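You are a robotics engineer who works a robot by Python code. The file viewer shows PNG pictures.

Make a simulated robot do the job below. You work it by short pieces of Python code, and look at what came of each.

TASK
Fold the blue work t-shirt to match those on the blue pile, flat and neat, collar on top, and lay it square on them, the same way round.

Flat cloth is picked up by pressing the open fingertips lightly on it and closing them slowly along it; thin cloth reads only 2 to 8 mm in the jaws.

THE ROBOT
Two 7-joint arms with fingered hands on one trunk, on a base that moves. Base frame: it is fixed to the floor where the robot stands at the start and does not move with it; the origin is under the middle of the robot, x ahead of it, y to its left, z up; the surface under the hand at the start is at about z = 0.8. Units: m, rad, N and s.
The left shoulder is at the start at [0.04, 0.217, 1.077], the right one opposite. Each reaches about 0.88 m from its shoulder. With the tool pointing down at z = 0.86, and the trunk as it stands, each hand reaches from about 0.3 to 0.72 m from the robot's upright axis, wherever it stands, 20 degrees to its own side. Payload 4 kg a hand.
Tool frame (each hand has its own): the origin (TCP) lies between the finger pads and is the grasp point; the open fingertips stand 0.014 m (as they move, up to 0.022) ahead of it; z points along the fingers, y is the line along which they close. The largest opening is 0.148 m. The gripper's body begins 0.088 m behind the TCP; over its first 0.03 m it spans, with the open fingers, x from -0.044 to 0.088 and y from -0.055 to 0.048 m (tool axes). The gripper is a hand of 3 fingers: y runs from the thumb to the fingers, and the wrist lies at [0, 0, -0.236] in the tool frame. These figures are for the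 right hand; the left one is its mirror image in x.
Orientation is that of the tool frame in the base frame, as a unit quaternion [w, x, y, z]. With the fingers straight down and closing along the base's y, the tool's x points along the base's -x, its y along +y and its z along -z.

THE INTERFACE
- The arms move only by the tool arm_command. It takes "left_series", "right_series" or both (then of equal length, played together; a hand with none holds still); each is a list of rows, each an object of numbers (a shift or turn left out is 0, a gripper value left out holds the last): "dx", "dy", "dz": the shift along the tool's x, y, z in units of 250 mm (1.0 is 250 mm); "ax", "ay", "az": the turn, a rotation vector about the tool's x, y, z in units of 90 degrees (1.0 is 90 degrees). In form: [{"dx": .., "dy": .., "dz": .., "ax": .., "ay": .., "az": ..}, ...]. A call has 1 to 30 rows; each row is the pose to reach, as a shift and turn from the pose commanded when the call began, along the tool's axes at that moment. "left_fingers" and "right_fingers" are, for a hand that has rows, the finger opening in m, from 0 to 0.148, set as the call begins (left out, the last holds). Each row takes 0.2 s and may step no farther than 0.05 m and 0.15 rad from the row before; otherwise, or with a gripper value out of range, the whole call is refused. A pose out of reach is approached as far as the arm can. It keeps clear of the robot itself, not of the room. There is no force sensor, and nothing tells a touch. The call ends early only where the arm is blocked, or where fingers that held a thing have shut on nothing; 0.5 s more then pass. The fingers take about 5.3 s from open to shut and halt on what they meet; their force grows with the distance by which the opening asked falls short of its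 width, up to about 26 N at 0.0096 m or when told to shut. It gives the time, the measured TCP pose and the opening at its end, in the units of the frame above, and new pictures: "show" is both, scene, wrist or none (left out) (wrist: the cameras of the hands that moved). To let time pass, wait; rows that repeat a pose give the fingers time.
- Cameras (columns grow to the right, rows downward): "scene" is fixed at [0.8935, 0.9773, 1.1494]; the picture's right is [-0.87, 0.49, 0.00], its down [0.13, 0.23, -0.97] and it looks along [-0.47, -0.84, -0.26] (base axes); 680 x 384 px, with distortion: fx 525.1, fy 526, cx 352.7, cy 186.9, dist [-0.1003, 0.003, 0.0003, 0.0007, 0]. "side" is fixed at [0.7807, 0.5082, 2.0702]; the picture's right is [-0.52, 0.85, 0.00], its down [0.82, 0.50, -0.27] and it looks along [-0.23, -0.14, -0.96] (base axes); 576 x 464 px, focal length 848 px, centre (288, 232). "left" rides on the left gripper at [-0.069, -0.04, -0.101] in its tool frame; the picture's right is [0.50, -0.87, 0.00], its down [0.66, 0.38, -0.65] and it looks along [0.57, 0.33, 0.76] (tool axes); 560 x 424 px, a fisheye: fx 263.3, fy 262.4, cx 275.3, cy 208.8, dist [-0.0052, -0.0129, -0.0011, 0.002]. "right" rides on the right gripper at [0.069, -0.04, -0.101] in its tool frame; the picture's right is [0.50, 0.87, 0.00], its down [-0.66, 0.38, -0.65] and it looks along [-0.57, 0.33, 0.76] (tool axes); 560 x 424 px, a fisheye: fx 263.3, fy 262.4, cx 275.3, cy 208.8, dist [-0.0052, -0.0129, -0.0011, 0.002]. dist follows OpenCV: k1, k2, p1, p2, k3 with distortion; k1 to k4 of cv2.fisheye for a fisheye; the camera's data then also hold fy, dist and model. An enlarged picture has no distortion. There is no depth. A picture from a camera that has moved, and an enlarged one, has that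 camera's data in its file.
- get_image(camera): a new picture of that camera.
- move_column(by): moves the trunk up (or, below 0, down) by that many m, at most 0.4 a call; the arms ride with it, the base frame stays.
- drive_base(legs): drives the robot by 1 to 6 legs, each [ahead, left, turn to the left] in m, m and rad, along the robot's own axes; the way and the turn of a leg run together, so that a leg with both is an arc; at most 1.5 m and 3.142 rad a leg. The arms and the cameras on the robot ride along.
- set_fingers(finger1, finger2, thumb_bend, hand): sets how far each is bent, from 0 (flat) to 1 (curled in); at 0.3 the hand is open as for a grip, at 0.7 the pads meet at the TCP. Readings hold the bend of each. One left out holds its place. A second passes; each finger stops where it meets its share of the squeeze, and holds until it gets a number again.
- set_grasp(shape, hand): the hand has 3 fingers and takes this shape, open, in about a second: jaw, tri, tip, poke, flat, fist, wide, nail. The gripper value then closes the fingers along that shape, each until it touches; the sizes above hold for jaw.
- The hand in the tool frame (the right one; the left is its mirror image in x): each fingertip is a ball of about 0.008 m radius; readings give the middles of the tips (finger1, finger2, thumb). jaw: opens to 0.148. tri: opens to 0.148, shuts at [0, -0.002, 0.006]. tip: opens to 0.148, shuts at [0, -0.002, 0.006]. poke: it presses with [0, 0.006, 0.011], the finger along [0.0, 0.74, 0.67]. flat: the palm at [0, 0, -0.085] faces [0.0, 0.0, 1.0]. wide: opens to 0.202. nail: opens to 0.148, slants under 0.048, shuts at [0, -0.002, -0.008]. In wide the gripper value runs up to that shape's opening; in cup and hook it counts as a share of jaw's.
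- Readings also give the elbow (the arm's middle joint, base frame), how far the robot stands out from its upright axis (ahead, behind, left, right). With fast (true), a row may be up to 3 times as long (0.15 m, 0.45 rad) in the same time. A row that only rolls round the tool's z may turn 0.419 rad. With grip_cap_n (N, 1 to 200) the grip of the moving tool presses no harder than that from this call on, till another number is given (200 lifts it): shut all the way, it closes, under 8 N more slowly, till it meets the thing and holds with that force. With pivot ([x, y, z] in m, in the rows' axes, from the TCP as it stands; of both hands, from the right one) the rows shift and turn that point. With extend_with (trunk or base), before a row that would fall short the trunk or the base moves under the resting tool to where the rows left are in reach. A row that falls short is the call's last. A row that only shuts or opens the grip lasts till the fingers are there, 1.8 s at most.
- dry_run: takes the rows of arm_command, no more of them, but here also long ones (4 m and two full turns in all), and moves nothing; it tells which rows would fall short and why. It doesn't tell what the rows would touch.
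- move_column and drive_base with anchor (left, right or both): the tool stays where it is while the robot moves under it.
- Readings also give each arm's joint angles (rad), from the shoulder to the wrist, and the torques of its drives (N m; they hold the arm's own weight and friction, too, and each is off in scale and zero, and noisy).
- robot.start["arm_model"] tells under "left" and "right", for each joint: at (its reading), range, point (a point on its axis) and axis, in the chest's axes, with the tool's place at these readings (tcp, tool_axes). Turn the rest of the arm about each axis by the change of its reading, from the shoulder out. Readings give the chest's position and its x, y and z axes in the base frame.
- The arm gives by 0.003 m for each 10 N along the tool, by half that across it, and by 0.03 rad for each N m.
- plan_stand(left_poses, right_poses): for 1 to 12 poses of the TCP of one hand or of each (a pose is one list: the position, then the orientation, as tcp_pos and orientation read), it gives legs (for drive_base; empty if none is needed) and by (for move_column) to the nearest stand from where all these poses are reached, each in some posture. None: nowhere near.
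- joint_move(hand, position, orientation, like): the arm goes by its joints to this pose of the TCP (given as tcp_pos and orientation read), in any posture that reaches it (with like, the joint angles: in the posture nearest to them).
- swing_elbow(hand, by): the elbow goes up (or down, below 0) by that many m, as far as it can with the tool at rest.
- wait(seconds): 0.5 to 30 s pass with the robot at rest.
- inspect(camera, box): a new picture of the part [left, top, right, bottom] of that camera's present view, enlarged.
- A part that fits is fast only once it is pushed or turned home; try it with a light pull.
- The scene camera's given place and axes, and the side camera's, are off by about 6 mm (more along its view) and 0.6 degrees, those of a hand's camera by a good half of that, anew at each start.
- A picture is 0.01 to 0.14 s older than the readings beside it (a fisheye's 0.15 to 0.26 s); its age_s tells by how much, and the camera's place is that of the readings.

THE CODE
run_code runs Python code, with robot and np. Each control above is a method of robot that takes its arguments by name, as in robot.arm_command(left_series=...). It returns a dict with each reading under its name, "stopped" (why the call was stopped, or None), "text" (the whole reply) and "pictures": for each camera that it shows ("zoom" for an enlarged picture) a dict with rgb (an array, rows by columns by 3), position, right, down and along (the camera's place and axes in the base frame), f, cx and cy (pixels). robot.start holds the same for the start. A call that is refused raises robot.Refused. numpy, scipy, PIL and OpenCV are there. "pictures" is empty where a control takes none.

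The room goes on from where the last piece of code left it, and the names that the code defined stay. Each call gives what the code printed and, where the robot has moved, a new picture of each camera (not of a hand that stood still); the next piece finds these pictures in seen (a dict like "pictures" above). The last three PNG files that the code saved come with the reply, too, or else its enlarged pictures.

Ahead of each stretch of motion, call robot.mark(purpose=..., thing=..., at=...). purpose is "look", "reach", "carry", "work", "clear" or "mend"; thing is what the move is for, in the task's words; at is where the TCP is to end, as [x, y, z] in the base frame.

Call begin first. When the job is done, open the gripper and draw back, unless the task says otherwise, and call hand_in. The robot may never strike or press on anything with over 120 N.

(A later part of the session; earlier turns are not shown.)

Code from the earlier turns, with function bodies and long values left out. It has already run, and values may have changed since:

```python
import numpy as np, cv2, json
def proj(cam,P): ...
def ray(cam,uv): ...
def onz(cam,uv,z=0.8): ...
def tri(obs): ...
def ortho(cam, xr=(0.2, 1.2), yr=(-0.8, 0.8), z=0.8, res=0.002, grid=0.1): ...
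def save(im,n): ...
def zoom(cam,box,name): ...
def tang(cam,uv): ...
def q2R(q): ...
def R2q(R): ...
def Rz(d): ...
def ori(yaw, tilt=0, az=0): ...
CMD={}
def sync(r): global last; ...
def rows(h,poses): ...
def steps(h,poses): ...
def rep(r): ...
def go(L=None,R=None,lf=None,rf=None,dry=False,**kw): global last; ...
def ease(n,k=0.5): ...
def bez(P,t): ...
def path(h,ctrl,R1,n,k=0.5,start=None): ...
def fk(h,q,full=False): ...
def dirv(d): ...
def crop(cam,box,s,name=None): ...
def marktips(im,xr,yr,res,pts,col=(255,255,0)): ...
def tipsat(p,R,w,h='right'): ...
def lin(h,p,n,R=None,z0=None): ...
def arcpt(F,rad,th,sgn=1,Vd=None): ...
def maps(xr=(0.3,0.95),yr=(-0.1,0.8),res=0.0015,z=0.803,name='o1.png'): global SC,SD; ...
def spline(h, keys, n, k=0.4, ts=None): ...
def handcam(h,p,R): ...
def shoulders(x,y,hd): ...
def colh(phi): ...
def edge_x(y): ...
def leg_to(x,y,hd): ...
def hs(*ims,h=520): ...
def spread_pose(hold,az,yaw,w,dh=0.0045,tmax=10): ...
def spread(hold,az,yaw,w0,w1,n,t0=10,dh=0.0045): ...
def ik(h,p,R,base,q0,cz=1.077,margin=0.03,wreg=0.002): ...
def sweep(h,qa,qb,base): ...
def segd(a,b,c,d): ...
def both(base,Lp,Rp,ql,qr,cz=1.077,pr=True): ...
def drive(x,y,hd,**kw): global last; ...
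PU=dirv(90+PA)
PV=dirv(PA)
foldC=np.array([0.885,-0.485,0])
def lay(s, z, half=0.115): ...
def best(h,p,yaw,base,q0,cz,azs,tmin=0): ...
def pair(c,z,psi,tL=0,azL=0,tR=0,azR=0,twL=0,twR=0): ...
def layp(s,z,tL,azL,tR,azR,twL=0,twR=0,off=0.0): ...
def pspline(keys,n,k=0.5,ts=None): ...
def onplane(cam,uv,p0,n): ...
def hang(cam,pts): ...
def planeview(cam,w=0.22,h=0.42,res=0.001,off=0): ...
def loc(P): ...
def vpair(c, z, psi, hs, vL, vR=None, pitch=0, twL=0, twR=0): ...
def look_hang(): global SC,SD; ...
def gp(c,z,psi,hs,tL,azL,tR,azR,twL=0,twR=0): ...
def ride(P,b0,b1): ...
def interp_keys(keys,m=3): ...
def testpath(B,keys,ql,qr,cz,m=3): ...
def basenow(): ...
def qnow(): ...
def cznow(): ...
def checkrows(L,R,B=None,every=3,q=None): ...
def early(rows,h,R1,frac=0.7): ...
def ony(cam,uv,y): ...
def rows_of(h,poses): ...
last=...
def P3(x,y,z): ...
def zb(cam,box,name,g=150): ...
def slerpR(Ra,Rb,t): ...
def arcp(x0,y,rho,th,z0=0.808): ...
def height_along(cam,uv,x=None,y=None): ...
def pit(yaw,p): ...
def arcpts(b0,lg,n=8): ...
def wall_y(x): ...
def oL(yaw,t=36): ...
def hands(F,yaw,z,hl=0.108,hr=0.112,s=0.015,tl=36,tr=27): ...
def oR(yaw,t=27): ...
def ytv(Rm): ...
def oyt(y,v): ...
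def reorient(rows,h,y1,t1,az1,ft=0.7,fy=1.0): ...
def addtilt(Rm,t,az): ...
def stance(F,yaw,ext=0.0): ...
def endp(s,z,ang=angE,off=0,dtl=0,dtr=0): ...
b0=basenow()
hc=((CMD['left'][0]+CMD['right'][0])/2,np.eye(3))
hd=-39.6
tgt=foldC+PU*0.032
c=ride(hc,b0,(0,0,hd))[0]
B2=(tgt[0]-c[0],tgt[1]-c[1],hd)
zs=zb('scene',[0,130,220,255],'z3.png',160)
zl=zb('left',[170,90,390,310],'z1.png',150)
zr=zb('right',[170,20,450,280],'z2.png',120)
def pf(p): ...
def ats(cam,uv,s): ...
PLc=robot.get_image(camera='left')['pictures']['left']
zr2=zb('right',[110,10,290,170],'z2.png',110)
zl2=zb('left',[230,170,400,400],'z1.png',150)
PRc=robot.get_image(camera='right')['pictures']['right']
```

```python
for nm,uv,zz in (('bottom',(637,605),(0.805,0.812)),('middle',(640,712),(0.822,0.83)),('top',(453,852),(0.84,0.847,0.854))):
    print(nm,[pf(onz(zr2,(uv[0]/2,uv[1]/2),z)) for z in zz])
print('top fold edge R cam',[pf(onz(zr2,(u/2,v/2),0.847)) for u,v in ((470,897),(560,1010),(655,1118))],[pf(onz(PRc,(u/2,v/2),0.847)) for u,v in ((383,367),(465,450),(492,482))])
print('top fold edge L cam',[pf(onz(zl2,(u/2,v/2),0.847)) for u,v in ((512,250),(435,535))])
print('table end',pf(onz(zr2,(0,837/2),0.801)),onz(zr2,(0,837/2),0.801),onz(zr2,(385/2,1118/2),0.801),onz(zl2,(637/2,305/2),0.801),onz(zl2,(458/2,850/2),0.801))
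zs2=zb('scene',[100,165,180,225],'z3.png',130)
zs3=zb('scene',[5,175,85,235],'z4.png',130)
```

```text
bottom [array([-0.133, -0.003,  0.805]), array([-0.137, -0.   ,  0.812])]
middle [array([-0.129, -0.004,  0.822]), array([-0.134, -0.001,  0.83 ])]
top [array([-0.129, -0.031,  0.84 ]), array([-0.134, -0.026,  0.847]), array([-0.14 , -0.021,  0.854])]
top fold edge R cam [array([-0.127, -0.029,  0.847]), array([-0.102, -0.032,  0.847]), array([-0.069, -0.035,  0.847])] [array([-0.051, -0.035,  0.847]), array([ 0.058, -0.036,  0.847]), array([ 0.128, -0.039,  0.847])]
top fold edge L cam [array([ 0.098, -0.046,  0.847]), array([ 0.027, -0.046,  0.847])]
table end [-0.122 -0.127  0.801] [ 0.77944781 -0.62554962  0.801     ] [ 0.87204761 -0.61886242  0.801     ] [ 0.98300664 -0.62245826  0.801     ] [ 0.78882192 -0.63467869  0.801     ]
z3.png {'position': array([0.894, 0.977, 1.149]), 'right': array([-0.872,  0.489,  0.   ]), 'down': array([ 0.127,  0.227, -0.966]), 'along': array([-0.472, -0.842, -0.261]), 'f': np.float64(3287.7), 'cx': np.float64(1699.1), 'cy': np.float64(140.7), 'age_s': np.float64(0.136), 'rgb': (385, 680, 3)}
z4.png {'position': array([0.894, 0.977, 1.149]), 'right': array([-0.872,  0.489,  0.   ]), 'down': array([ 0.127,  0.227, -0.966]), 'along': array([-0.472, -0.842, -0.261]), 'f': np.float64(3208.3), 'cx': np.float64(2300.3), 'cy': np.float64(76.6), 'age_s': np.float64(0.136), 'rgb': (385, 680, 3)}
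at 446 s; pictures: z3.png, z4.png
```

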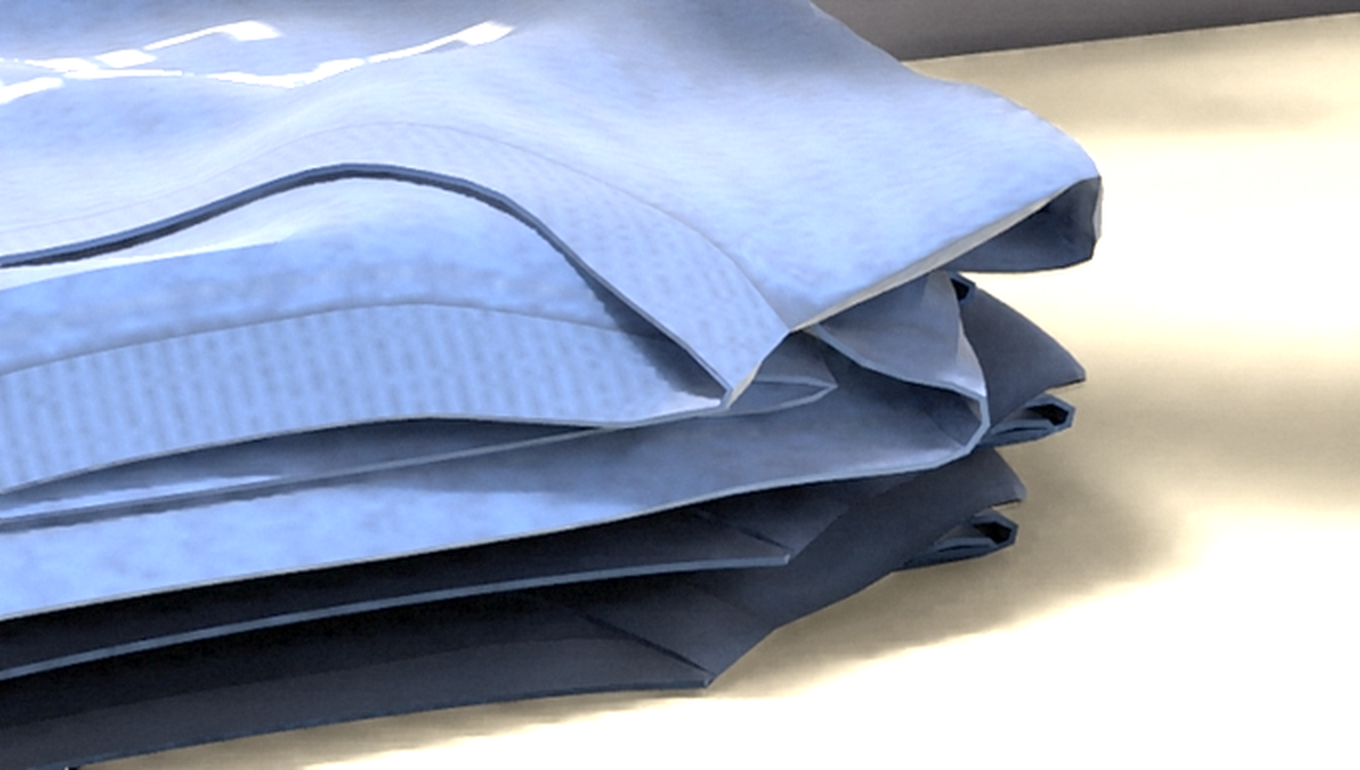

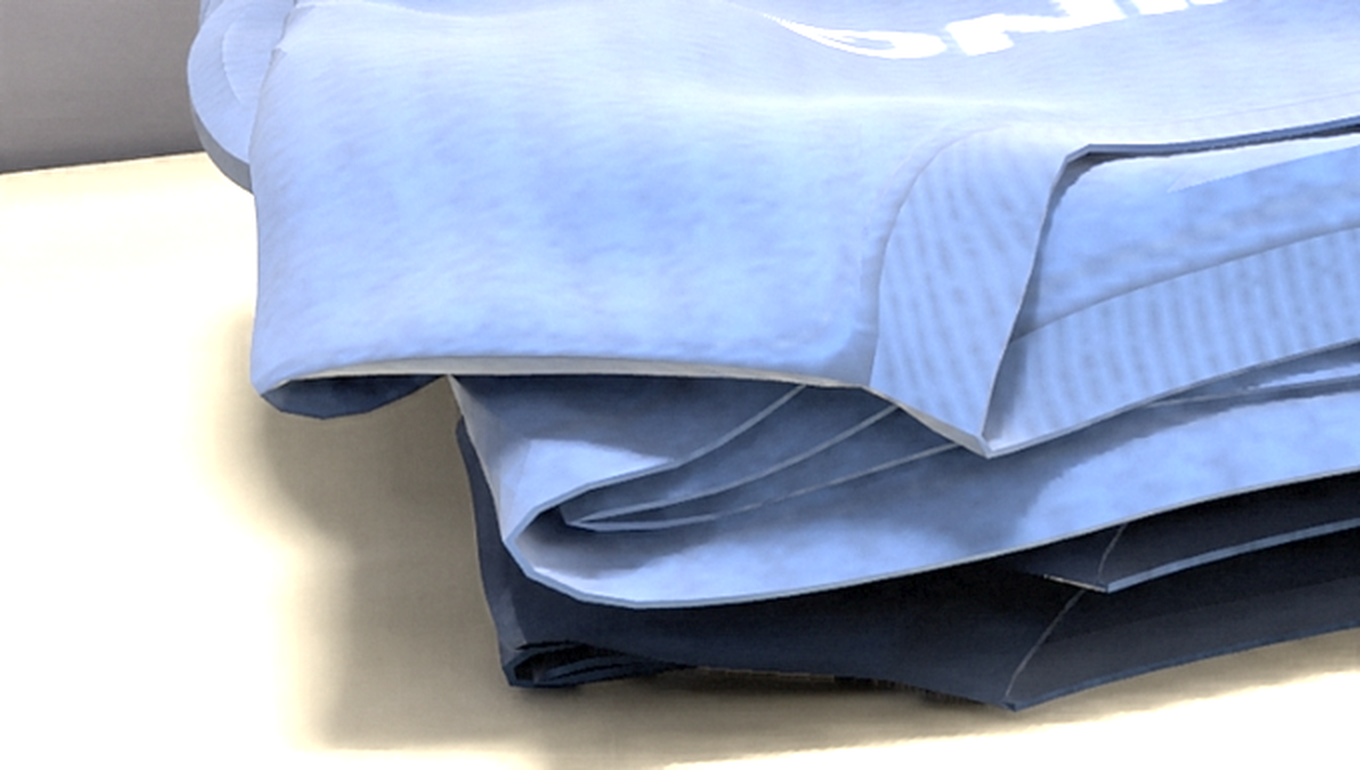

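```python
def pp(l,s,z): return foldC+PV*l+PU*s+P3(0,0,z)
Rl=CMD['left'][1]; Rr=CMD['right'][1]; print(ytv(Rl),ytv(Rr))
K1=((pp(0.110,0.010,0.945),addtilt(Rl,4,-50)),(pp(-0.121,0.014,0.945),addtilt(Rr,2,-90)))
K2=((pp(0.110,-0.024,0.885),addtilt(Rl,9,-50)),(pp(-0.121,-0.018,0.885),addtilt(Rr,5,-90)))
ql,qr=qnow()
for K in (K1,K2): ql,qr=both(basenow(),K[0],K[1],ql,qr,cznow())
L=path('left',[pp(0.116,0.04,0.94),K1[0][0]],K1[0][1],6); R=path('right',[pp(-0.115,0.04,0.94),K1[1][0]],K1[1][1],6)
d=go(L,R,dry=True)
if 'every row is in reach' in d['text']:
    r=go(L,R)
zs=zb('scene',[0,120,220,245],'z3.png',160)
zr2=zb('right',[110,0,330,200],'z2.png',110)
```

```text
(np.float64(61.8227867553162), array([ 38.6657561 , -12.43287815])) (np.float64(-35.157480708588814), array([25.8945161 ,  4.77558805]))
L 0.0 0.0 [ 1.64  0.35 -1.6   0.6  -2.32  1.17  0.27] R 0.0 0.0 [ 1.63 -0.26 -1.27  0.6  -2.27  1.58  1.87] gap 0.164 elbR [ 0.39 -0.51  1.11]
L 0.0 0.0 [ 1.52  0.24 -1.56  0.43 -2.34  0.94  0.38] R 0.0 0.0 [ 1.54 -0.25 -1.29  0.55 -2.3   1.47  1.84] gap 0.155 elbR [ 0.39 -0.52  1.07]
[('left', (np.float64(0.0112), 0.014)), ('right', (np.float64(0.0109), 0.007))]
every row is in reach
left fingertips at the last pose, as now bent (base frame): [[0.997, -0.457, 0.939], [0.989, -0.471, 0.935], [0.999, -0.465, 0.943]]
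right fingertips at the last pose, as now bent (base frame): [[0.762, -0.475, 0.938], [0.771, -0.488, 0.941], [0.762, -0.49, 0.939]]
t 447.9 stopped None base [0.1482, -0.1973, -0.682] chest z 1.0742
left [0.9926, -0.4623, 0.9449] err mm [-0.4 -0.6 -0.1] rot 0.006 w 0.0 
  tips [[-0.0064, 0.0025, 0.0062], [0.0104, 0.0056, 0.007], [-0.0003, -0.0041, 0.0059]] 
  q [1.658, 0.4, -1.618, 0.723, -2.358, 1.21, 0.333] tq [17.36, -0.82, 4.88, -0.66, -0.45, -0.6, 0.01] elb [0.66, -0.185, 1.104]
right [0.7633, -0.486, 0.9447] err mm [ 0.1 -0.1 -0.3] rot 0.001 w 0.0 
  tips [[0.0086, 0.0064, 0.0056], [-0.0056, 0.0012, 0.0065], [0.0006, -0.0066, 0.0042]] 
  q [1.628, -0.211, -1.281, 0.717, -2.276, 1.597, 1.934] tq [20.57, 1.23, 4.32, 1.32, -0.04, -0.09, -0.01] elb [0.382, -0.529, 1.104]
z3.png {'position': array([0.894, 0.977, 1.149]), 'right': array([-0.872,  0.489,  0.   ]), 'down': array([ 0.127,  0.227, -0.966]), 'along': array([-0.472, -0.842, -0.261]), 'f': np.float64(1494.6), 'cx': np.float64(1060.2), 'cy': np.float64(205.9), 'age_s': np.float64(0.11), 'rgb': (385, 680, 3)}
z2.png {'position': array([ 0.648, -0.484,  1.001]), 'right': array([0.064, 0.994, 0.084]), 'down': array([ 0.396, -0.103,  0.913]), 'along': array([ 0.916, -0.025, -0.4  ]), 'f': np.float64(425.7), 'cx': np.float64(442.1), 'cy': np.float64(567.2), 'age_s': np.float64(0.221), 'rgb': (560, 560, 3)}
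at 449 s; pictures: scene, right, left, side, z3.png, z2.png
```

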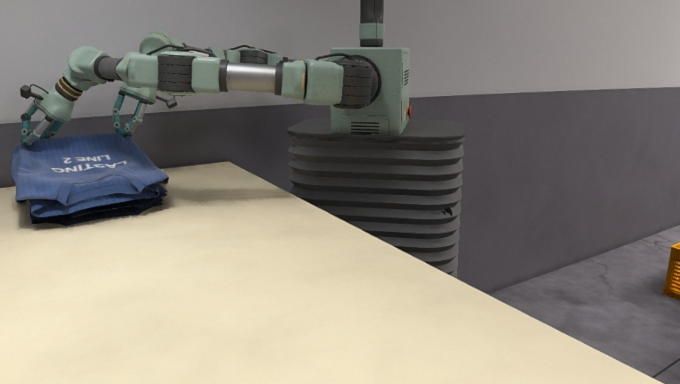

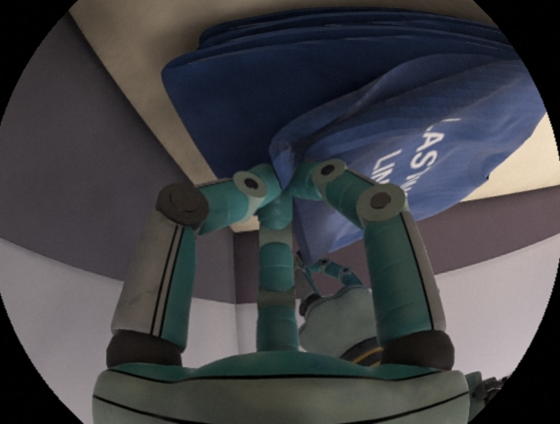

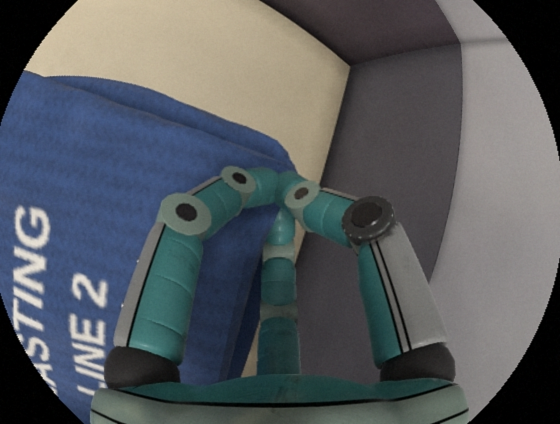

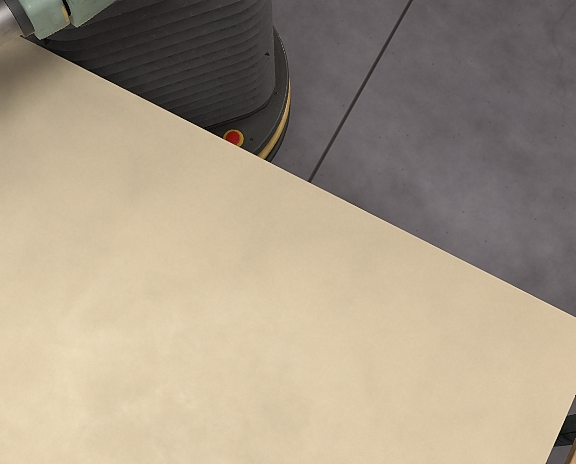

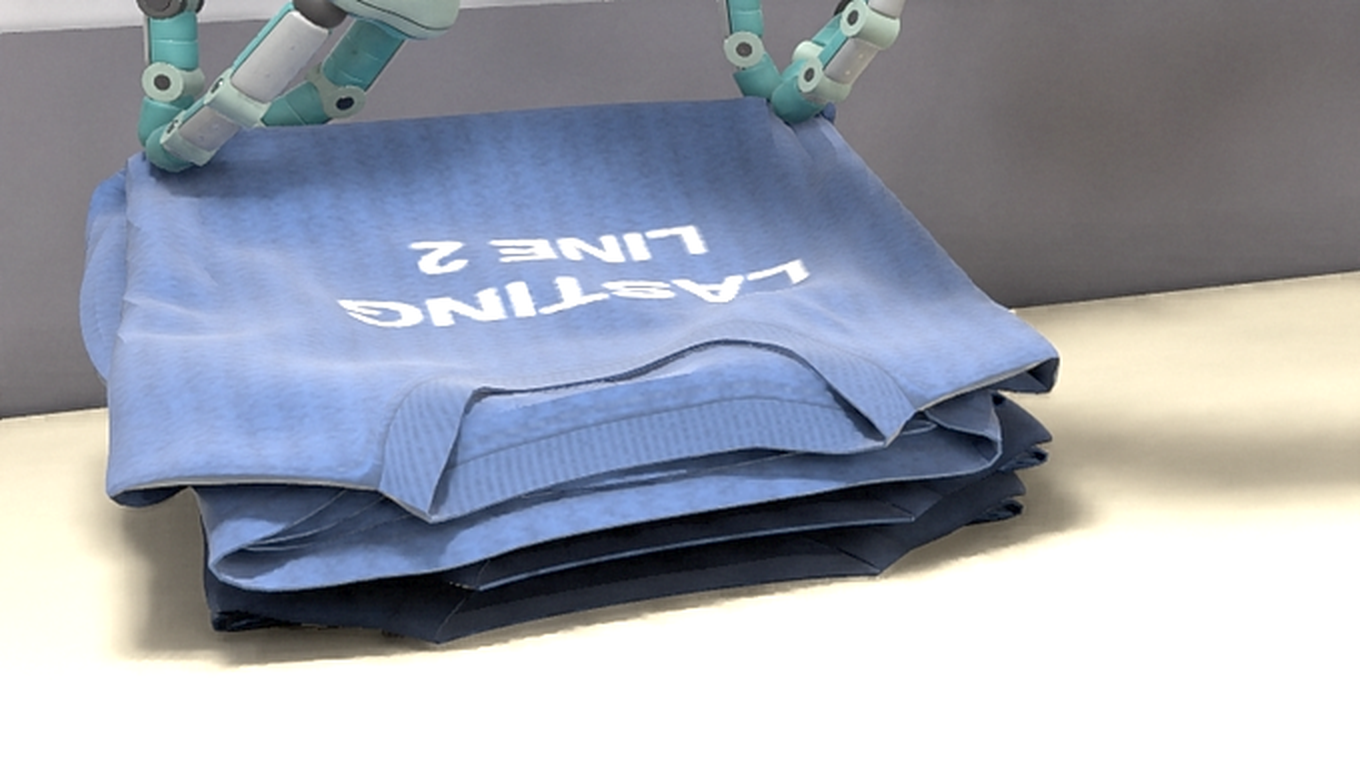

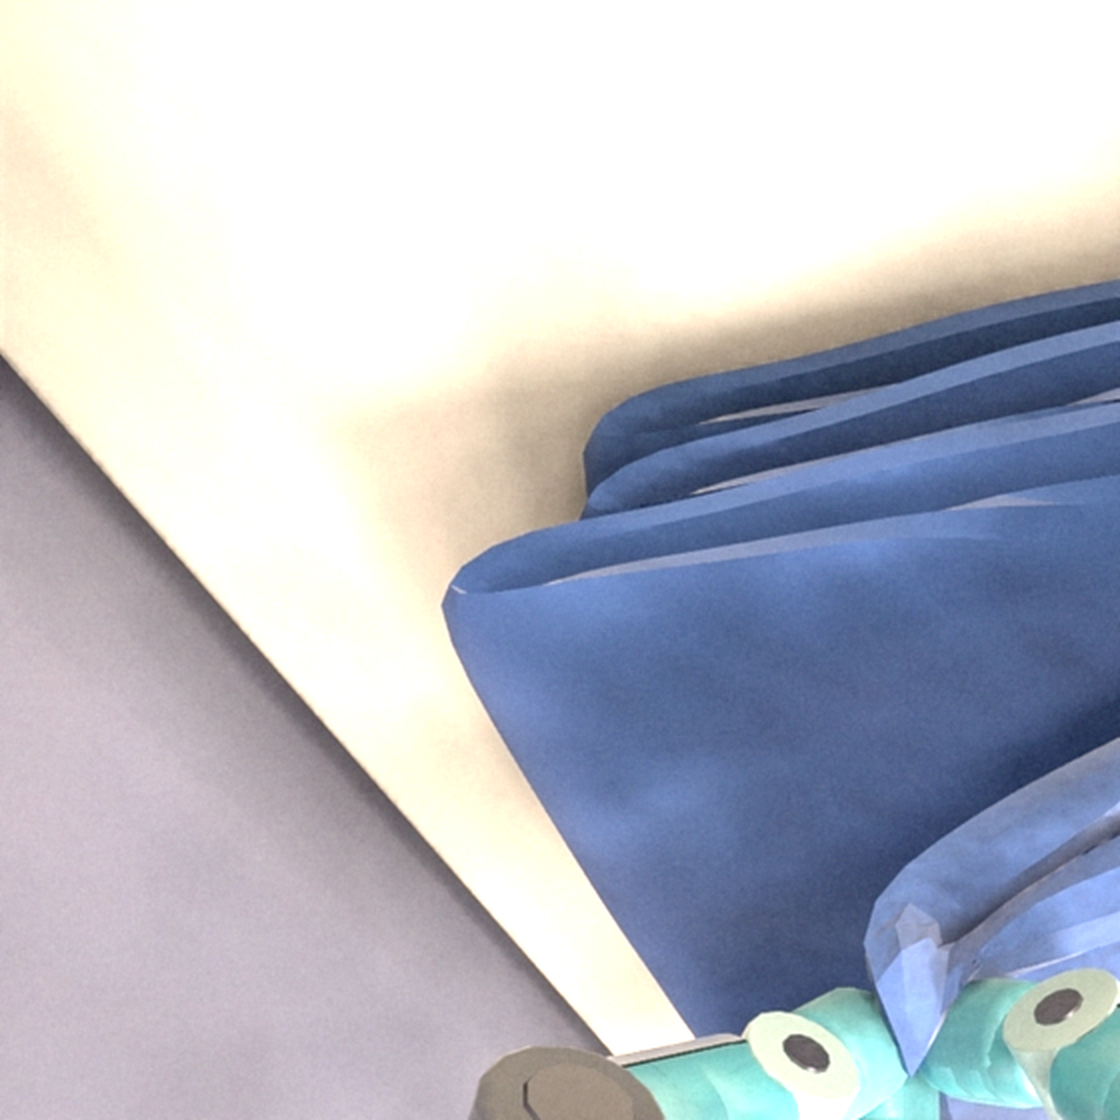

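```python
for nm,uv,z in (('bottom',(586,450),0.809),('middle',(588,502),0.826),('top',(442,605),0.847)):
    print(nm,pf(onz(zr2,(uv[0]/2,uv[1]/2),z)))
print('top edge',[pf(onz(zr2,(u/2,v/2),0.847)) for u,v in ((455,648),(570,852),(692,1037))])
print('pile bottom far sh',pf(onz(zs,(213/2,628/2),0.812)),'near',pf(onz(zs,(1022/2,507/2),0.805)),'tips',pf(onz(zs,(438/2,642/2),0.803)),pf(onz(zs,(880/2,575/2),0.80)))
PLc=robot.get_image(camera='left')['pictures']['left']
zl2=zb('left',[200,250,360,400],'z1.png',130)
zs3=zb('scene',[5,170,175,235],'z4.png',130)
zr3=zb('right',[380,10,550,170],'z2.png',100)
```

```text
bottom [-0.147 -0.03   0.809]
middle [-0.147 -0.028  0.826]
top [-0.148 -0.055  0.847]
top edge [array([-0.14 , -0.058,  0.847]), array([-0.086, -0.065,  0.847]), array([ 0.007, -0.071,  0.847])]
pile bottom far sh [0.14  0.286 0.812] near [-0.132  0.281  0.805] tips [0.078 0.318 0.803] [-0.068  0.321  0.8  ]
z1.png {'position': array([ 0.982, -0.39 ,  1.05 ]), 'right': array([ 0.332, -0.763,  0.554]), 'down': array([-0.942, -0.295,  0.16 ]), 'along': array([ 0.042, -0.576, -0.817]), 'f': np.float64(708.8), 'cx': np.float64(261.9), 'cy': np.float64(-112.4), 'age_s': np.float64(0.191), 'rgb': (560, 560, 3)}
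z4.png {'position': array([0.894, 0.977, 1.149]), 'right': array([-0.872,  0.489,  0.   ]), 'down': array([ 0.127,  0.227, -0.966]), 'along': array([-0.472, -0.842, -0.261]), 'f': np.float64(1917.5), 'cx': np.float64(1337.0), 'cy': np.float64(132.8), 'age_s': np.float64(0.113), 'rgb': (385, 680, 3)}
z2.png {'position': array([ 0.648, -0.484,  1.001]), 'right': array([0.064, 0.994, 0.084]), 'down': array([ 0.396, -0.103,  0.913]), 'along': array([ 0.916, -0.025, -0.4  ]), 'f': np.float64(281.8), 'cx': np.float64(-44.7), 'cy': np.float64(604.3), 'age_s': np.float64(0.221), 'rgb': (560, 560, 3)}
at 449 s; pictures: z1.png, z4.png, z2.png
```

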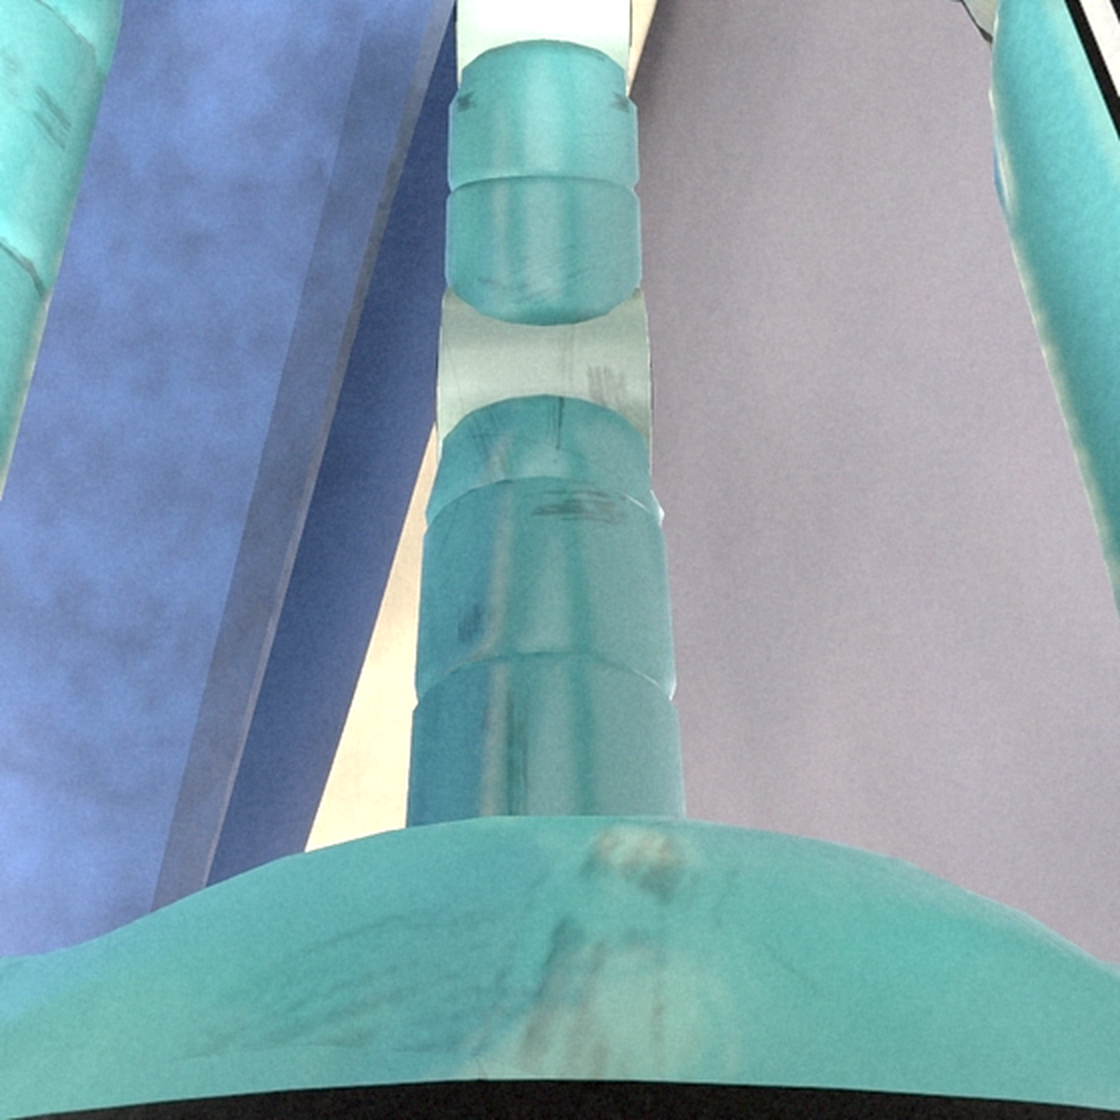

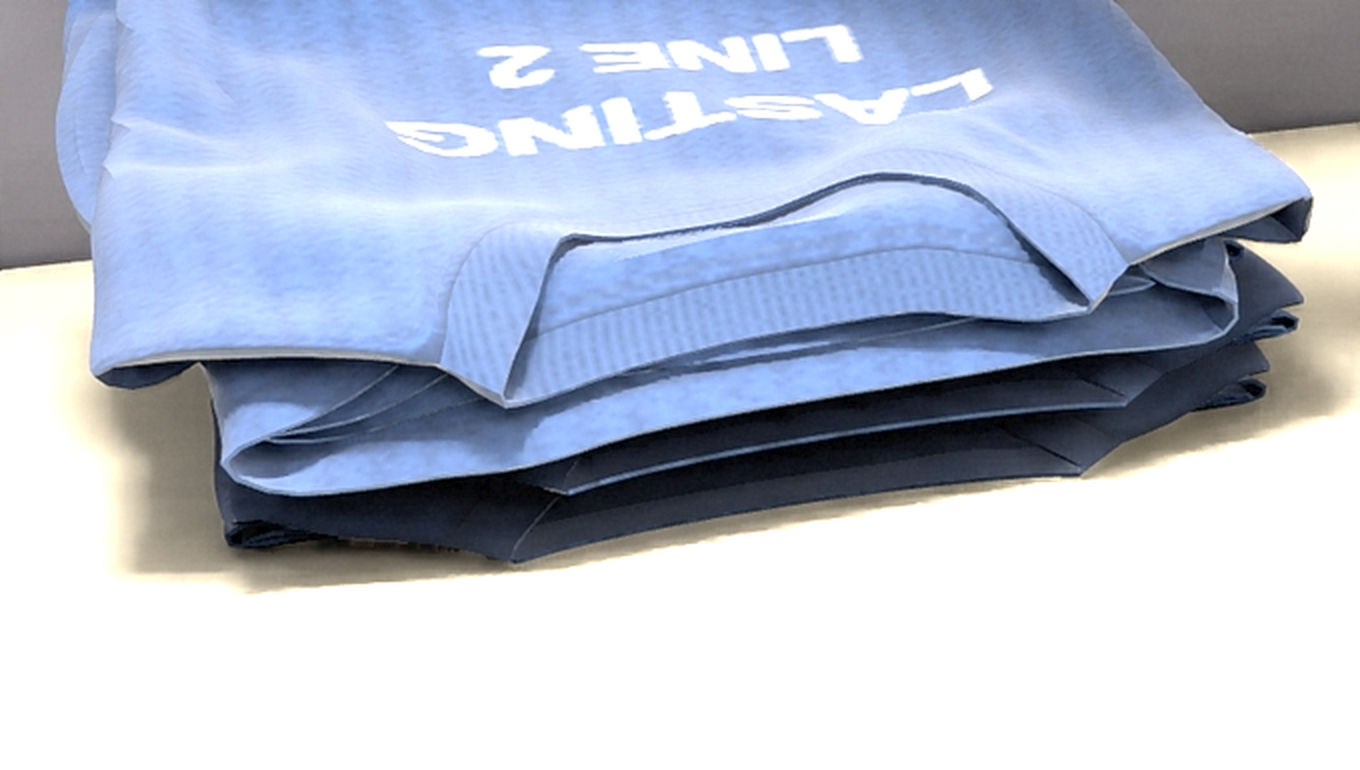

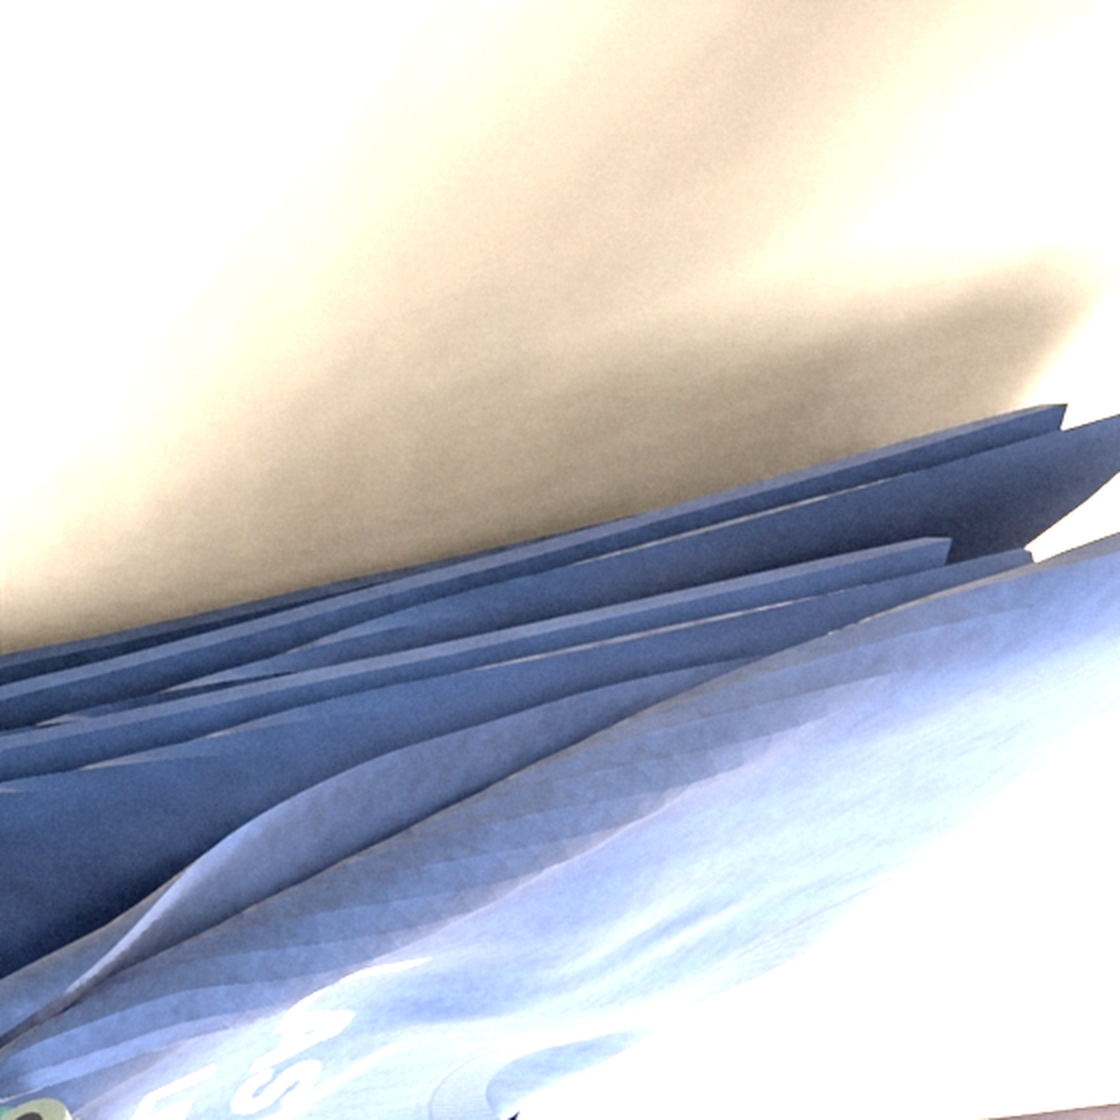

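```python
za=zb('scene',[35,190,105,230],'z1.png',110)
zc=zb('scene',[105,180,175,220],'z2.png',110)
def pj(cam,p): return (np.array(proj(cam,p)).ravel()[:2]*2).round(0)
for nm,l,s,z in (('far tip',0.07,0.288,0.839),('near tip',-0.075,0.294,0.839),('far sh',0.133,0.25,0.848),('near sh',-0.138,0.257,0.85)):
    print(nm,pj(za,pp(l,s,z)),pj(zc,pp(l,s,z)),pj(zs3,pp(l,s,z)))
print('mid far tip',ats(zs3,(568/2,492/2),0.32),'mid near tip',ats(zs3,(1125/2,405/2),0.32))
for s in (0.29,0.31,0.33): print(s,[ats(zs3,(u/2,v/2),s) for u,v in ((225,470),(300,495),(520,470),(800,405),(1050,358),(1215,340))])
zr4=zb('right',[300,0,520,150],'z3.png',100)
```

```text
z1.png {'position': array([0.894, 0.977, 1.149]), 'right': array([-0.872,  0.489,  0.   ]), 'down': array([ 0.127,  0.227, -0.966]), 'along': array([-0.472, -0.842, -0.261]), 'f': np.float64(4601.1), 'cx': np.float64(2904.4), 'cy': np.float64(-17.7), 'age_s': np.float64(0.113), 'rgb': (385, 680, 3)}
z2.png {'position': array([0.894, 0.977, 1.149]), 'right': array([-0.872,  0.489,  0.   ]), 'down': array([ 0.127,  0.227, -0.966]), 'along': array([-0.472, -0.842, -0.261]), 'f': np.float64(4823.9), 'cx': np.float64(2333.0), 'cy': np.float64(69.3), 'age_s': np.float64(0.113), 'rgb': (385, 680, 3)}
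far tip [621. 293.] [-773.  483.] [512. 402.]
near tip [1960.   98.] [631. 279.] [1070.  321.]
far sh [-69. 234.] [-1496.   421.] [225. 378.]
near sh [2383. -125.] [1074.   44.] [1246.  228.]
mid far tip [0.063 0.32  0.82 ] mid near tip [-0.082  0.32   0.818]
0.29 [array([0.138, 0.29 , 0.833]), array([0.122, 0.29 , 0.823]), array([0.071, 0.29 , 0.82 ]), array([-0.001,  0.29 ,  0.826]), array([-0.069,  0.29 ,  0.828]), array([-0.117,  0.29 ,  0.825])]
0.31 [array([0.139, 0.31 , 0.839]), array([0.124, 0.31 , 0.829]), array([0.073, 0.31 , 0.826]), array([0.002, 0.31 , 0.831]), array([-0.065,  0.31 ,  0.833]), array([-0.111,  0.31 ,  0.831])]
0.33 [array([0.14 , 0.33 , 0.844]), array([0.125, 0.33 , 0.834]), array([0.075, 0.33 , 0.831]), array([0.005, 0.33 , 0.837]), array([-0.06 ,  0.33 ,  0.839]), array([-0.106,  0.33 ,  0.836])]
z3.png {'position': array([ 0.648, -0.484,  1.001]), 'right': array([0.064, 0.994, 0.084]), 'down': array([ 0.396, -0.103,  0.913]), 'along': array([ 0.916, -0.025, -0.4  ]), 'f': np.float64(273.3), 'cx': np.float64(-26.3), 'cy': np.float64(586.0), 'age_s': np.float64(0.221), 'rgb': (560, 560, 3)}
at 449 s; pictures: z1.png, z2.png, z3.png
```

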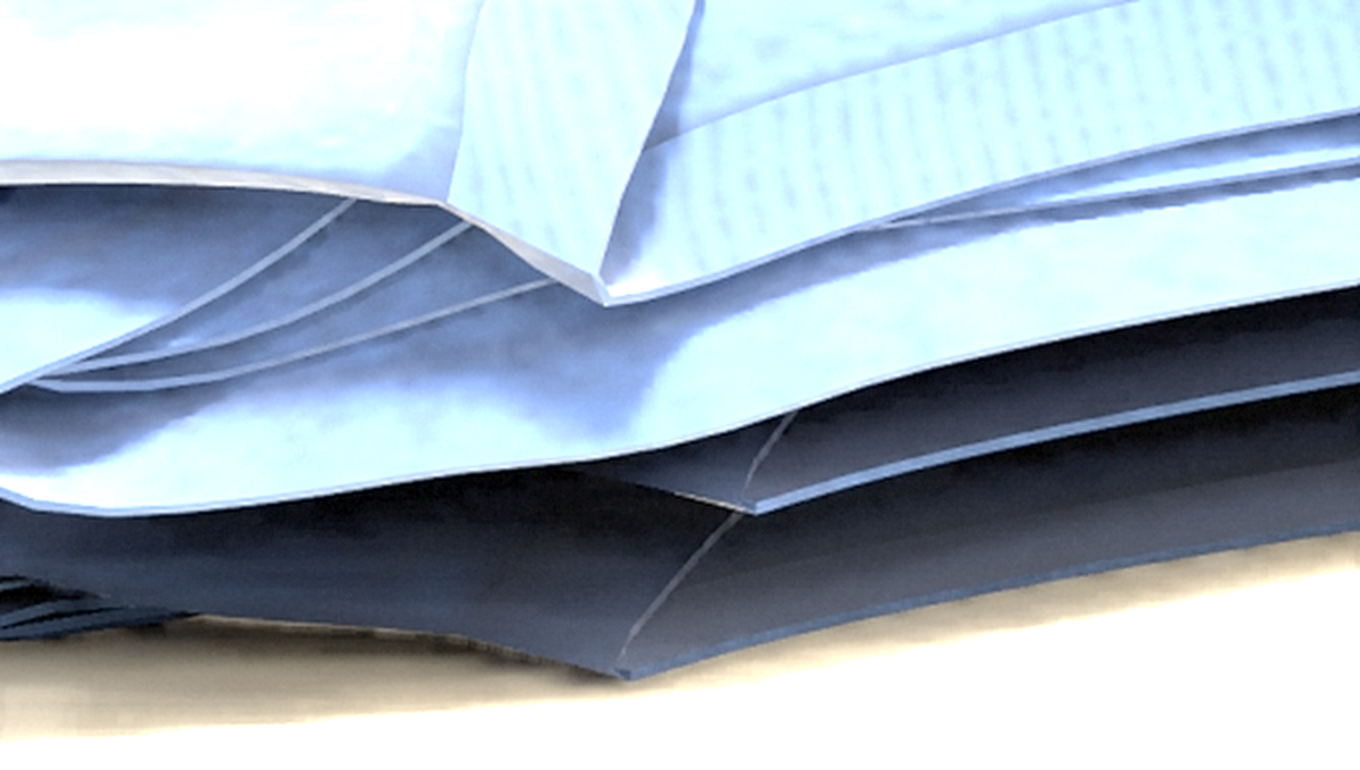

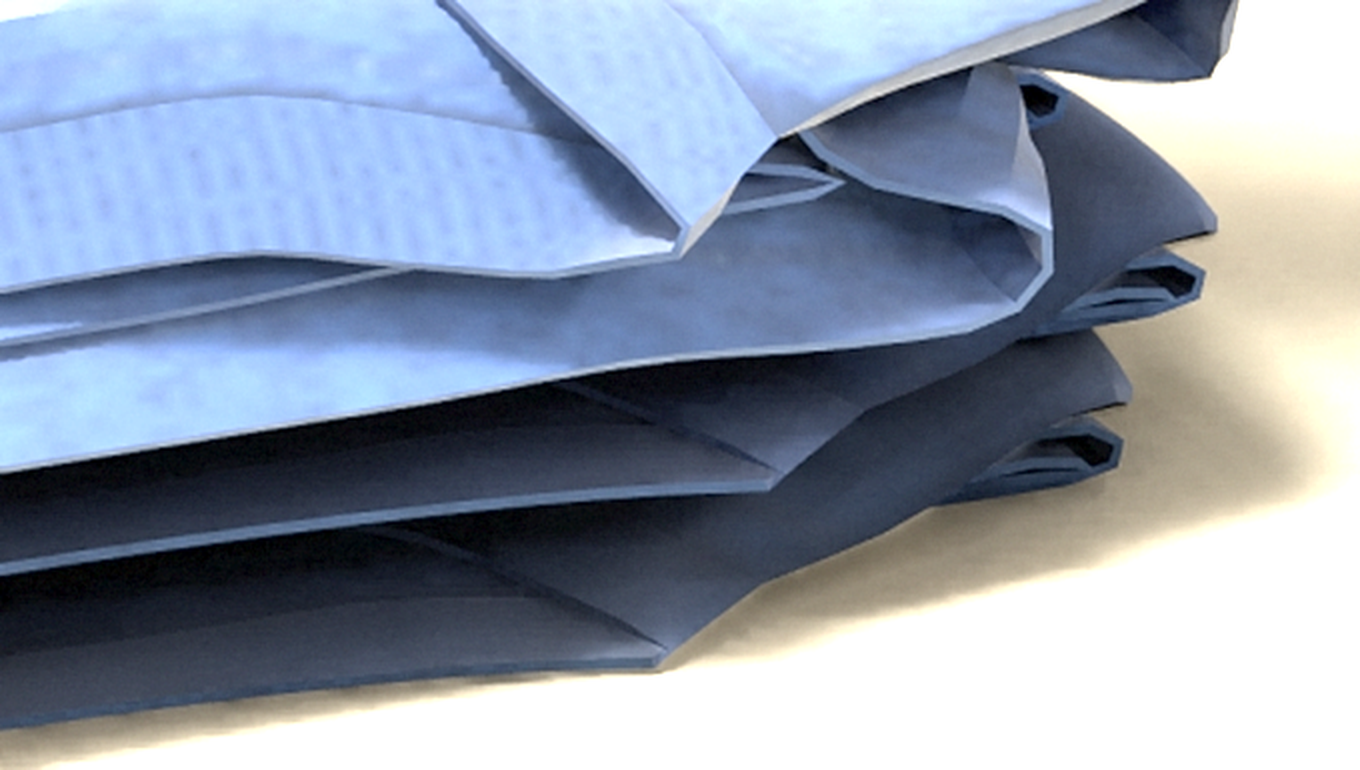

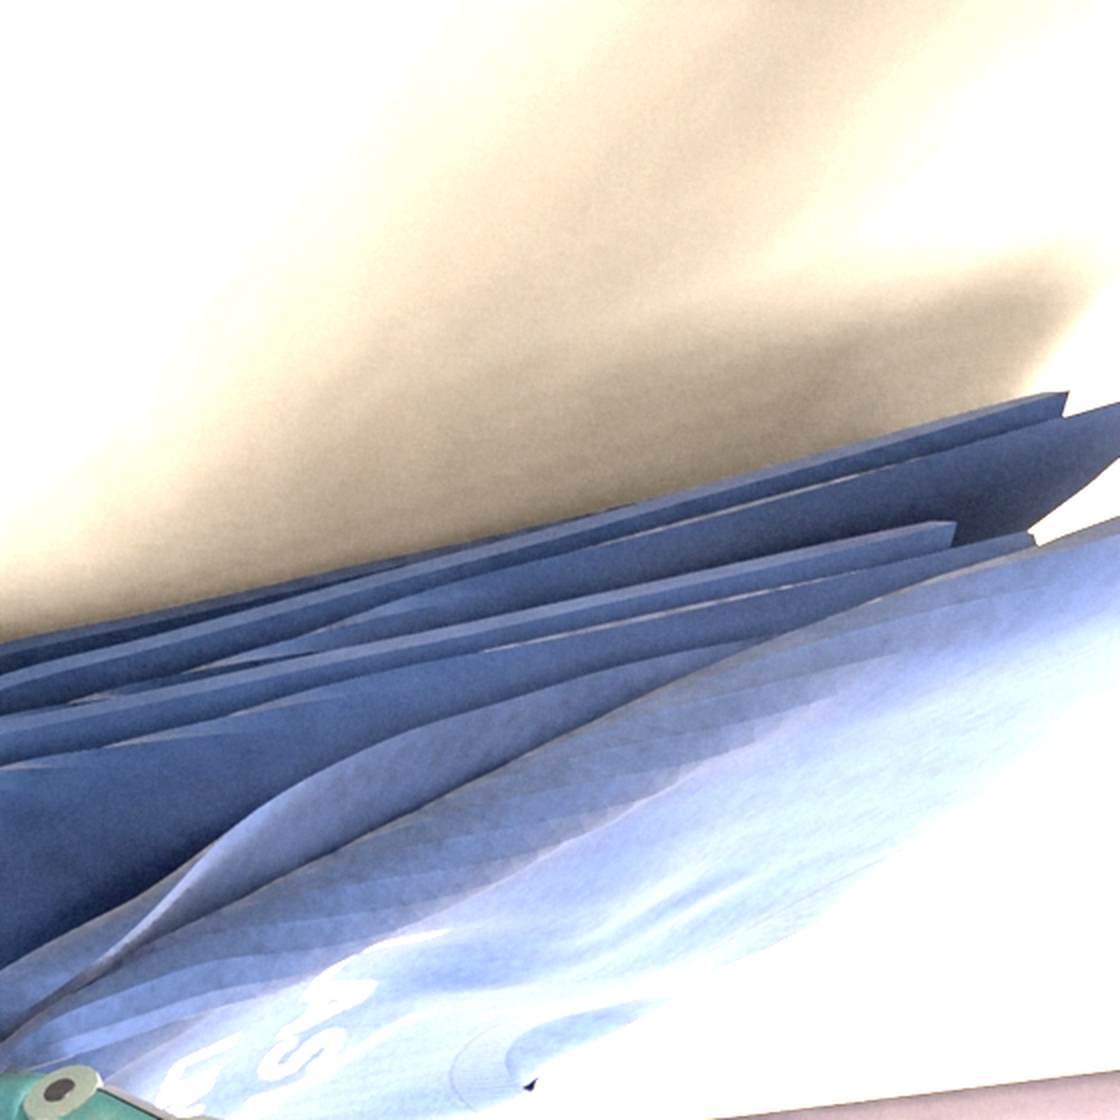

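```python
robot.mark(purpose='mend',thing='blue pile, dragged toward the wall: slide it back',at=[0.99,-0.42,0.875])
Rl=CMD['left'][1]; Rr=CMD['right'][1]
K=((pp(0.110,0.004,0.879),addtilt(Rl,1,-50)),(pp(-0.121,0.008,0.879),Rr))
L=path('left',[pp(0.110,0.003,0.91),K[0][0]],K[0][1],6,k=0.8); R=path('right',[pp(-0.121,0.007,0.91),K[1][0]],K[1][1],6,k=0.8)
checkrows(L,R); d=go(L,R,dry=True)
if 'every row is in reach' in d['text']:
    r=go(L,R)
zs=zb('scene',[0,120,220,245],'z3.png',160)
zr2=zb('right',[110,40,370,270],'z2.png',110)
```

```text
L 0.0 0.0 [ 1.58  0.34 -1.59  0.59 -2.34  1.1   0.32] R 0.0 0.0 [ 1.57 -0.24 -1.28  0.63 -2.28  1.53  1.9 ] gap 0.164 elbR [ 0.38 -0.52  1.08]
L 0.0 0.0 [ 1.53  0.34 -1.59  0.59 -2.36  1.04  0.37] R 0.0 0.0 [ 1.51 -0.23 -1.29  0.64 -2.3   1.48  1.92] gap 0.164 elbR [ 0.38 -0.52  1.06]
[('left', (np.float64(0.0152), 0.004)), ('right', (np.float64(0.0152), 0.0))]
every row is in reach
left fingertips at the last pose, as now bent (base frame): [[0.998, -0.463, 0.873], [0.99, -0.477, 0.869], [1.0, -0.471, 0.877]]
right fingertips at the last pose, as now bent (base frame): [[0.763, -0.48, 0.872], [0.772, -0.494, 0.875], [0.763, -0.496, 0.873]]
t 450.4 stopped None base [0.1482, -0.1973, -0.684] chest z 1.0743
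left [0.9931, -0.4683, 0.8816] err mm [-0.6 -0.7  2.6] rot 0.001 w 0.0 
  tips [[-0.0064, 0.0025, 0.0062], [0.0104, 0.0056, 0.007], [-0.0003, -0.0041, 0.0059]] 
  q [1.546, 0.391, -1.611, 0.714, -2.407, 1.086, 0.447] tq [14.48, 0.62, 3.99, -1.15, -0.05, 0.06, 0.07] elb [0.66, -0.188, 1.065]
right [0.7631, -0.4931, 0.8818] err mm [-0.8 -1.3  2.8] rot 0.005 w 0.0 
  tips [[0.0086, 0.0064, 0.0056], [-0.0056, 0.0012, 0.0065], [0.0006, -0.0066, 0.0042]] 
  q [1.513, -0.187, -1.302, 0.757, -2.309, 1.496, 1.981] tq [16.12, -1.9, 3.44, 1.79, 0.35, 0.26, 0.0] elb [0.38, -0.538, 1.063]
z3.png {'position': array([0.894, 0.977, 1.149]), 'right': array([-0.872,  0.489,  0.   ]), 'down': array([ 0.127,  0.227, -0.966]), 'along': array([-0.472, -0.842, -0.261]), 'f': np.float64(1494.6), 'cx': np.float64(1060.2), 'cy': np.float64(205.9), 'age_s': np.float64(0.127), 'rgb': (385, 680, 3)}
z2.png {'position': array([ 0.648, -0.491,  0.938]), 'right': array([0.065, 0.994, 0.084]), 'down': array([ 0.392, -0.103,  0.914]), 'along': array([ 0.918, -0.027, -0.396]), 'f': np.float64(415.8), 'cx': np.float64(373.7), 'cy': np.float64(413.7), 'age_s': np.float64(0.202), 'rgb': (560, 560, 3)}
at 450 s; pictures: scene, right, left, side, z3.png, z2.png
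```

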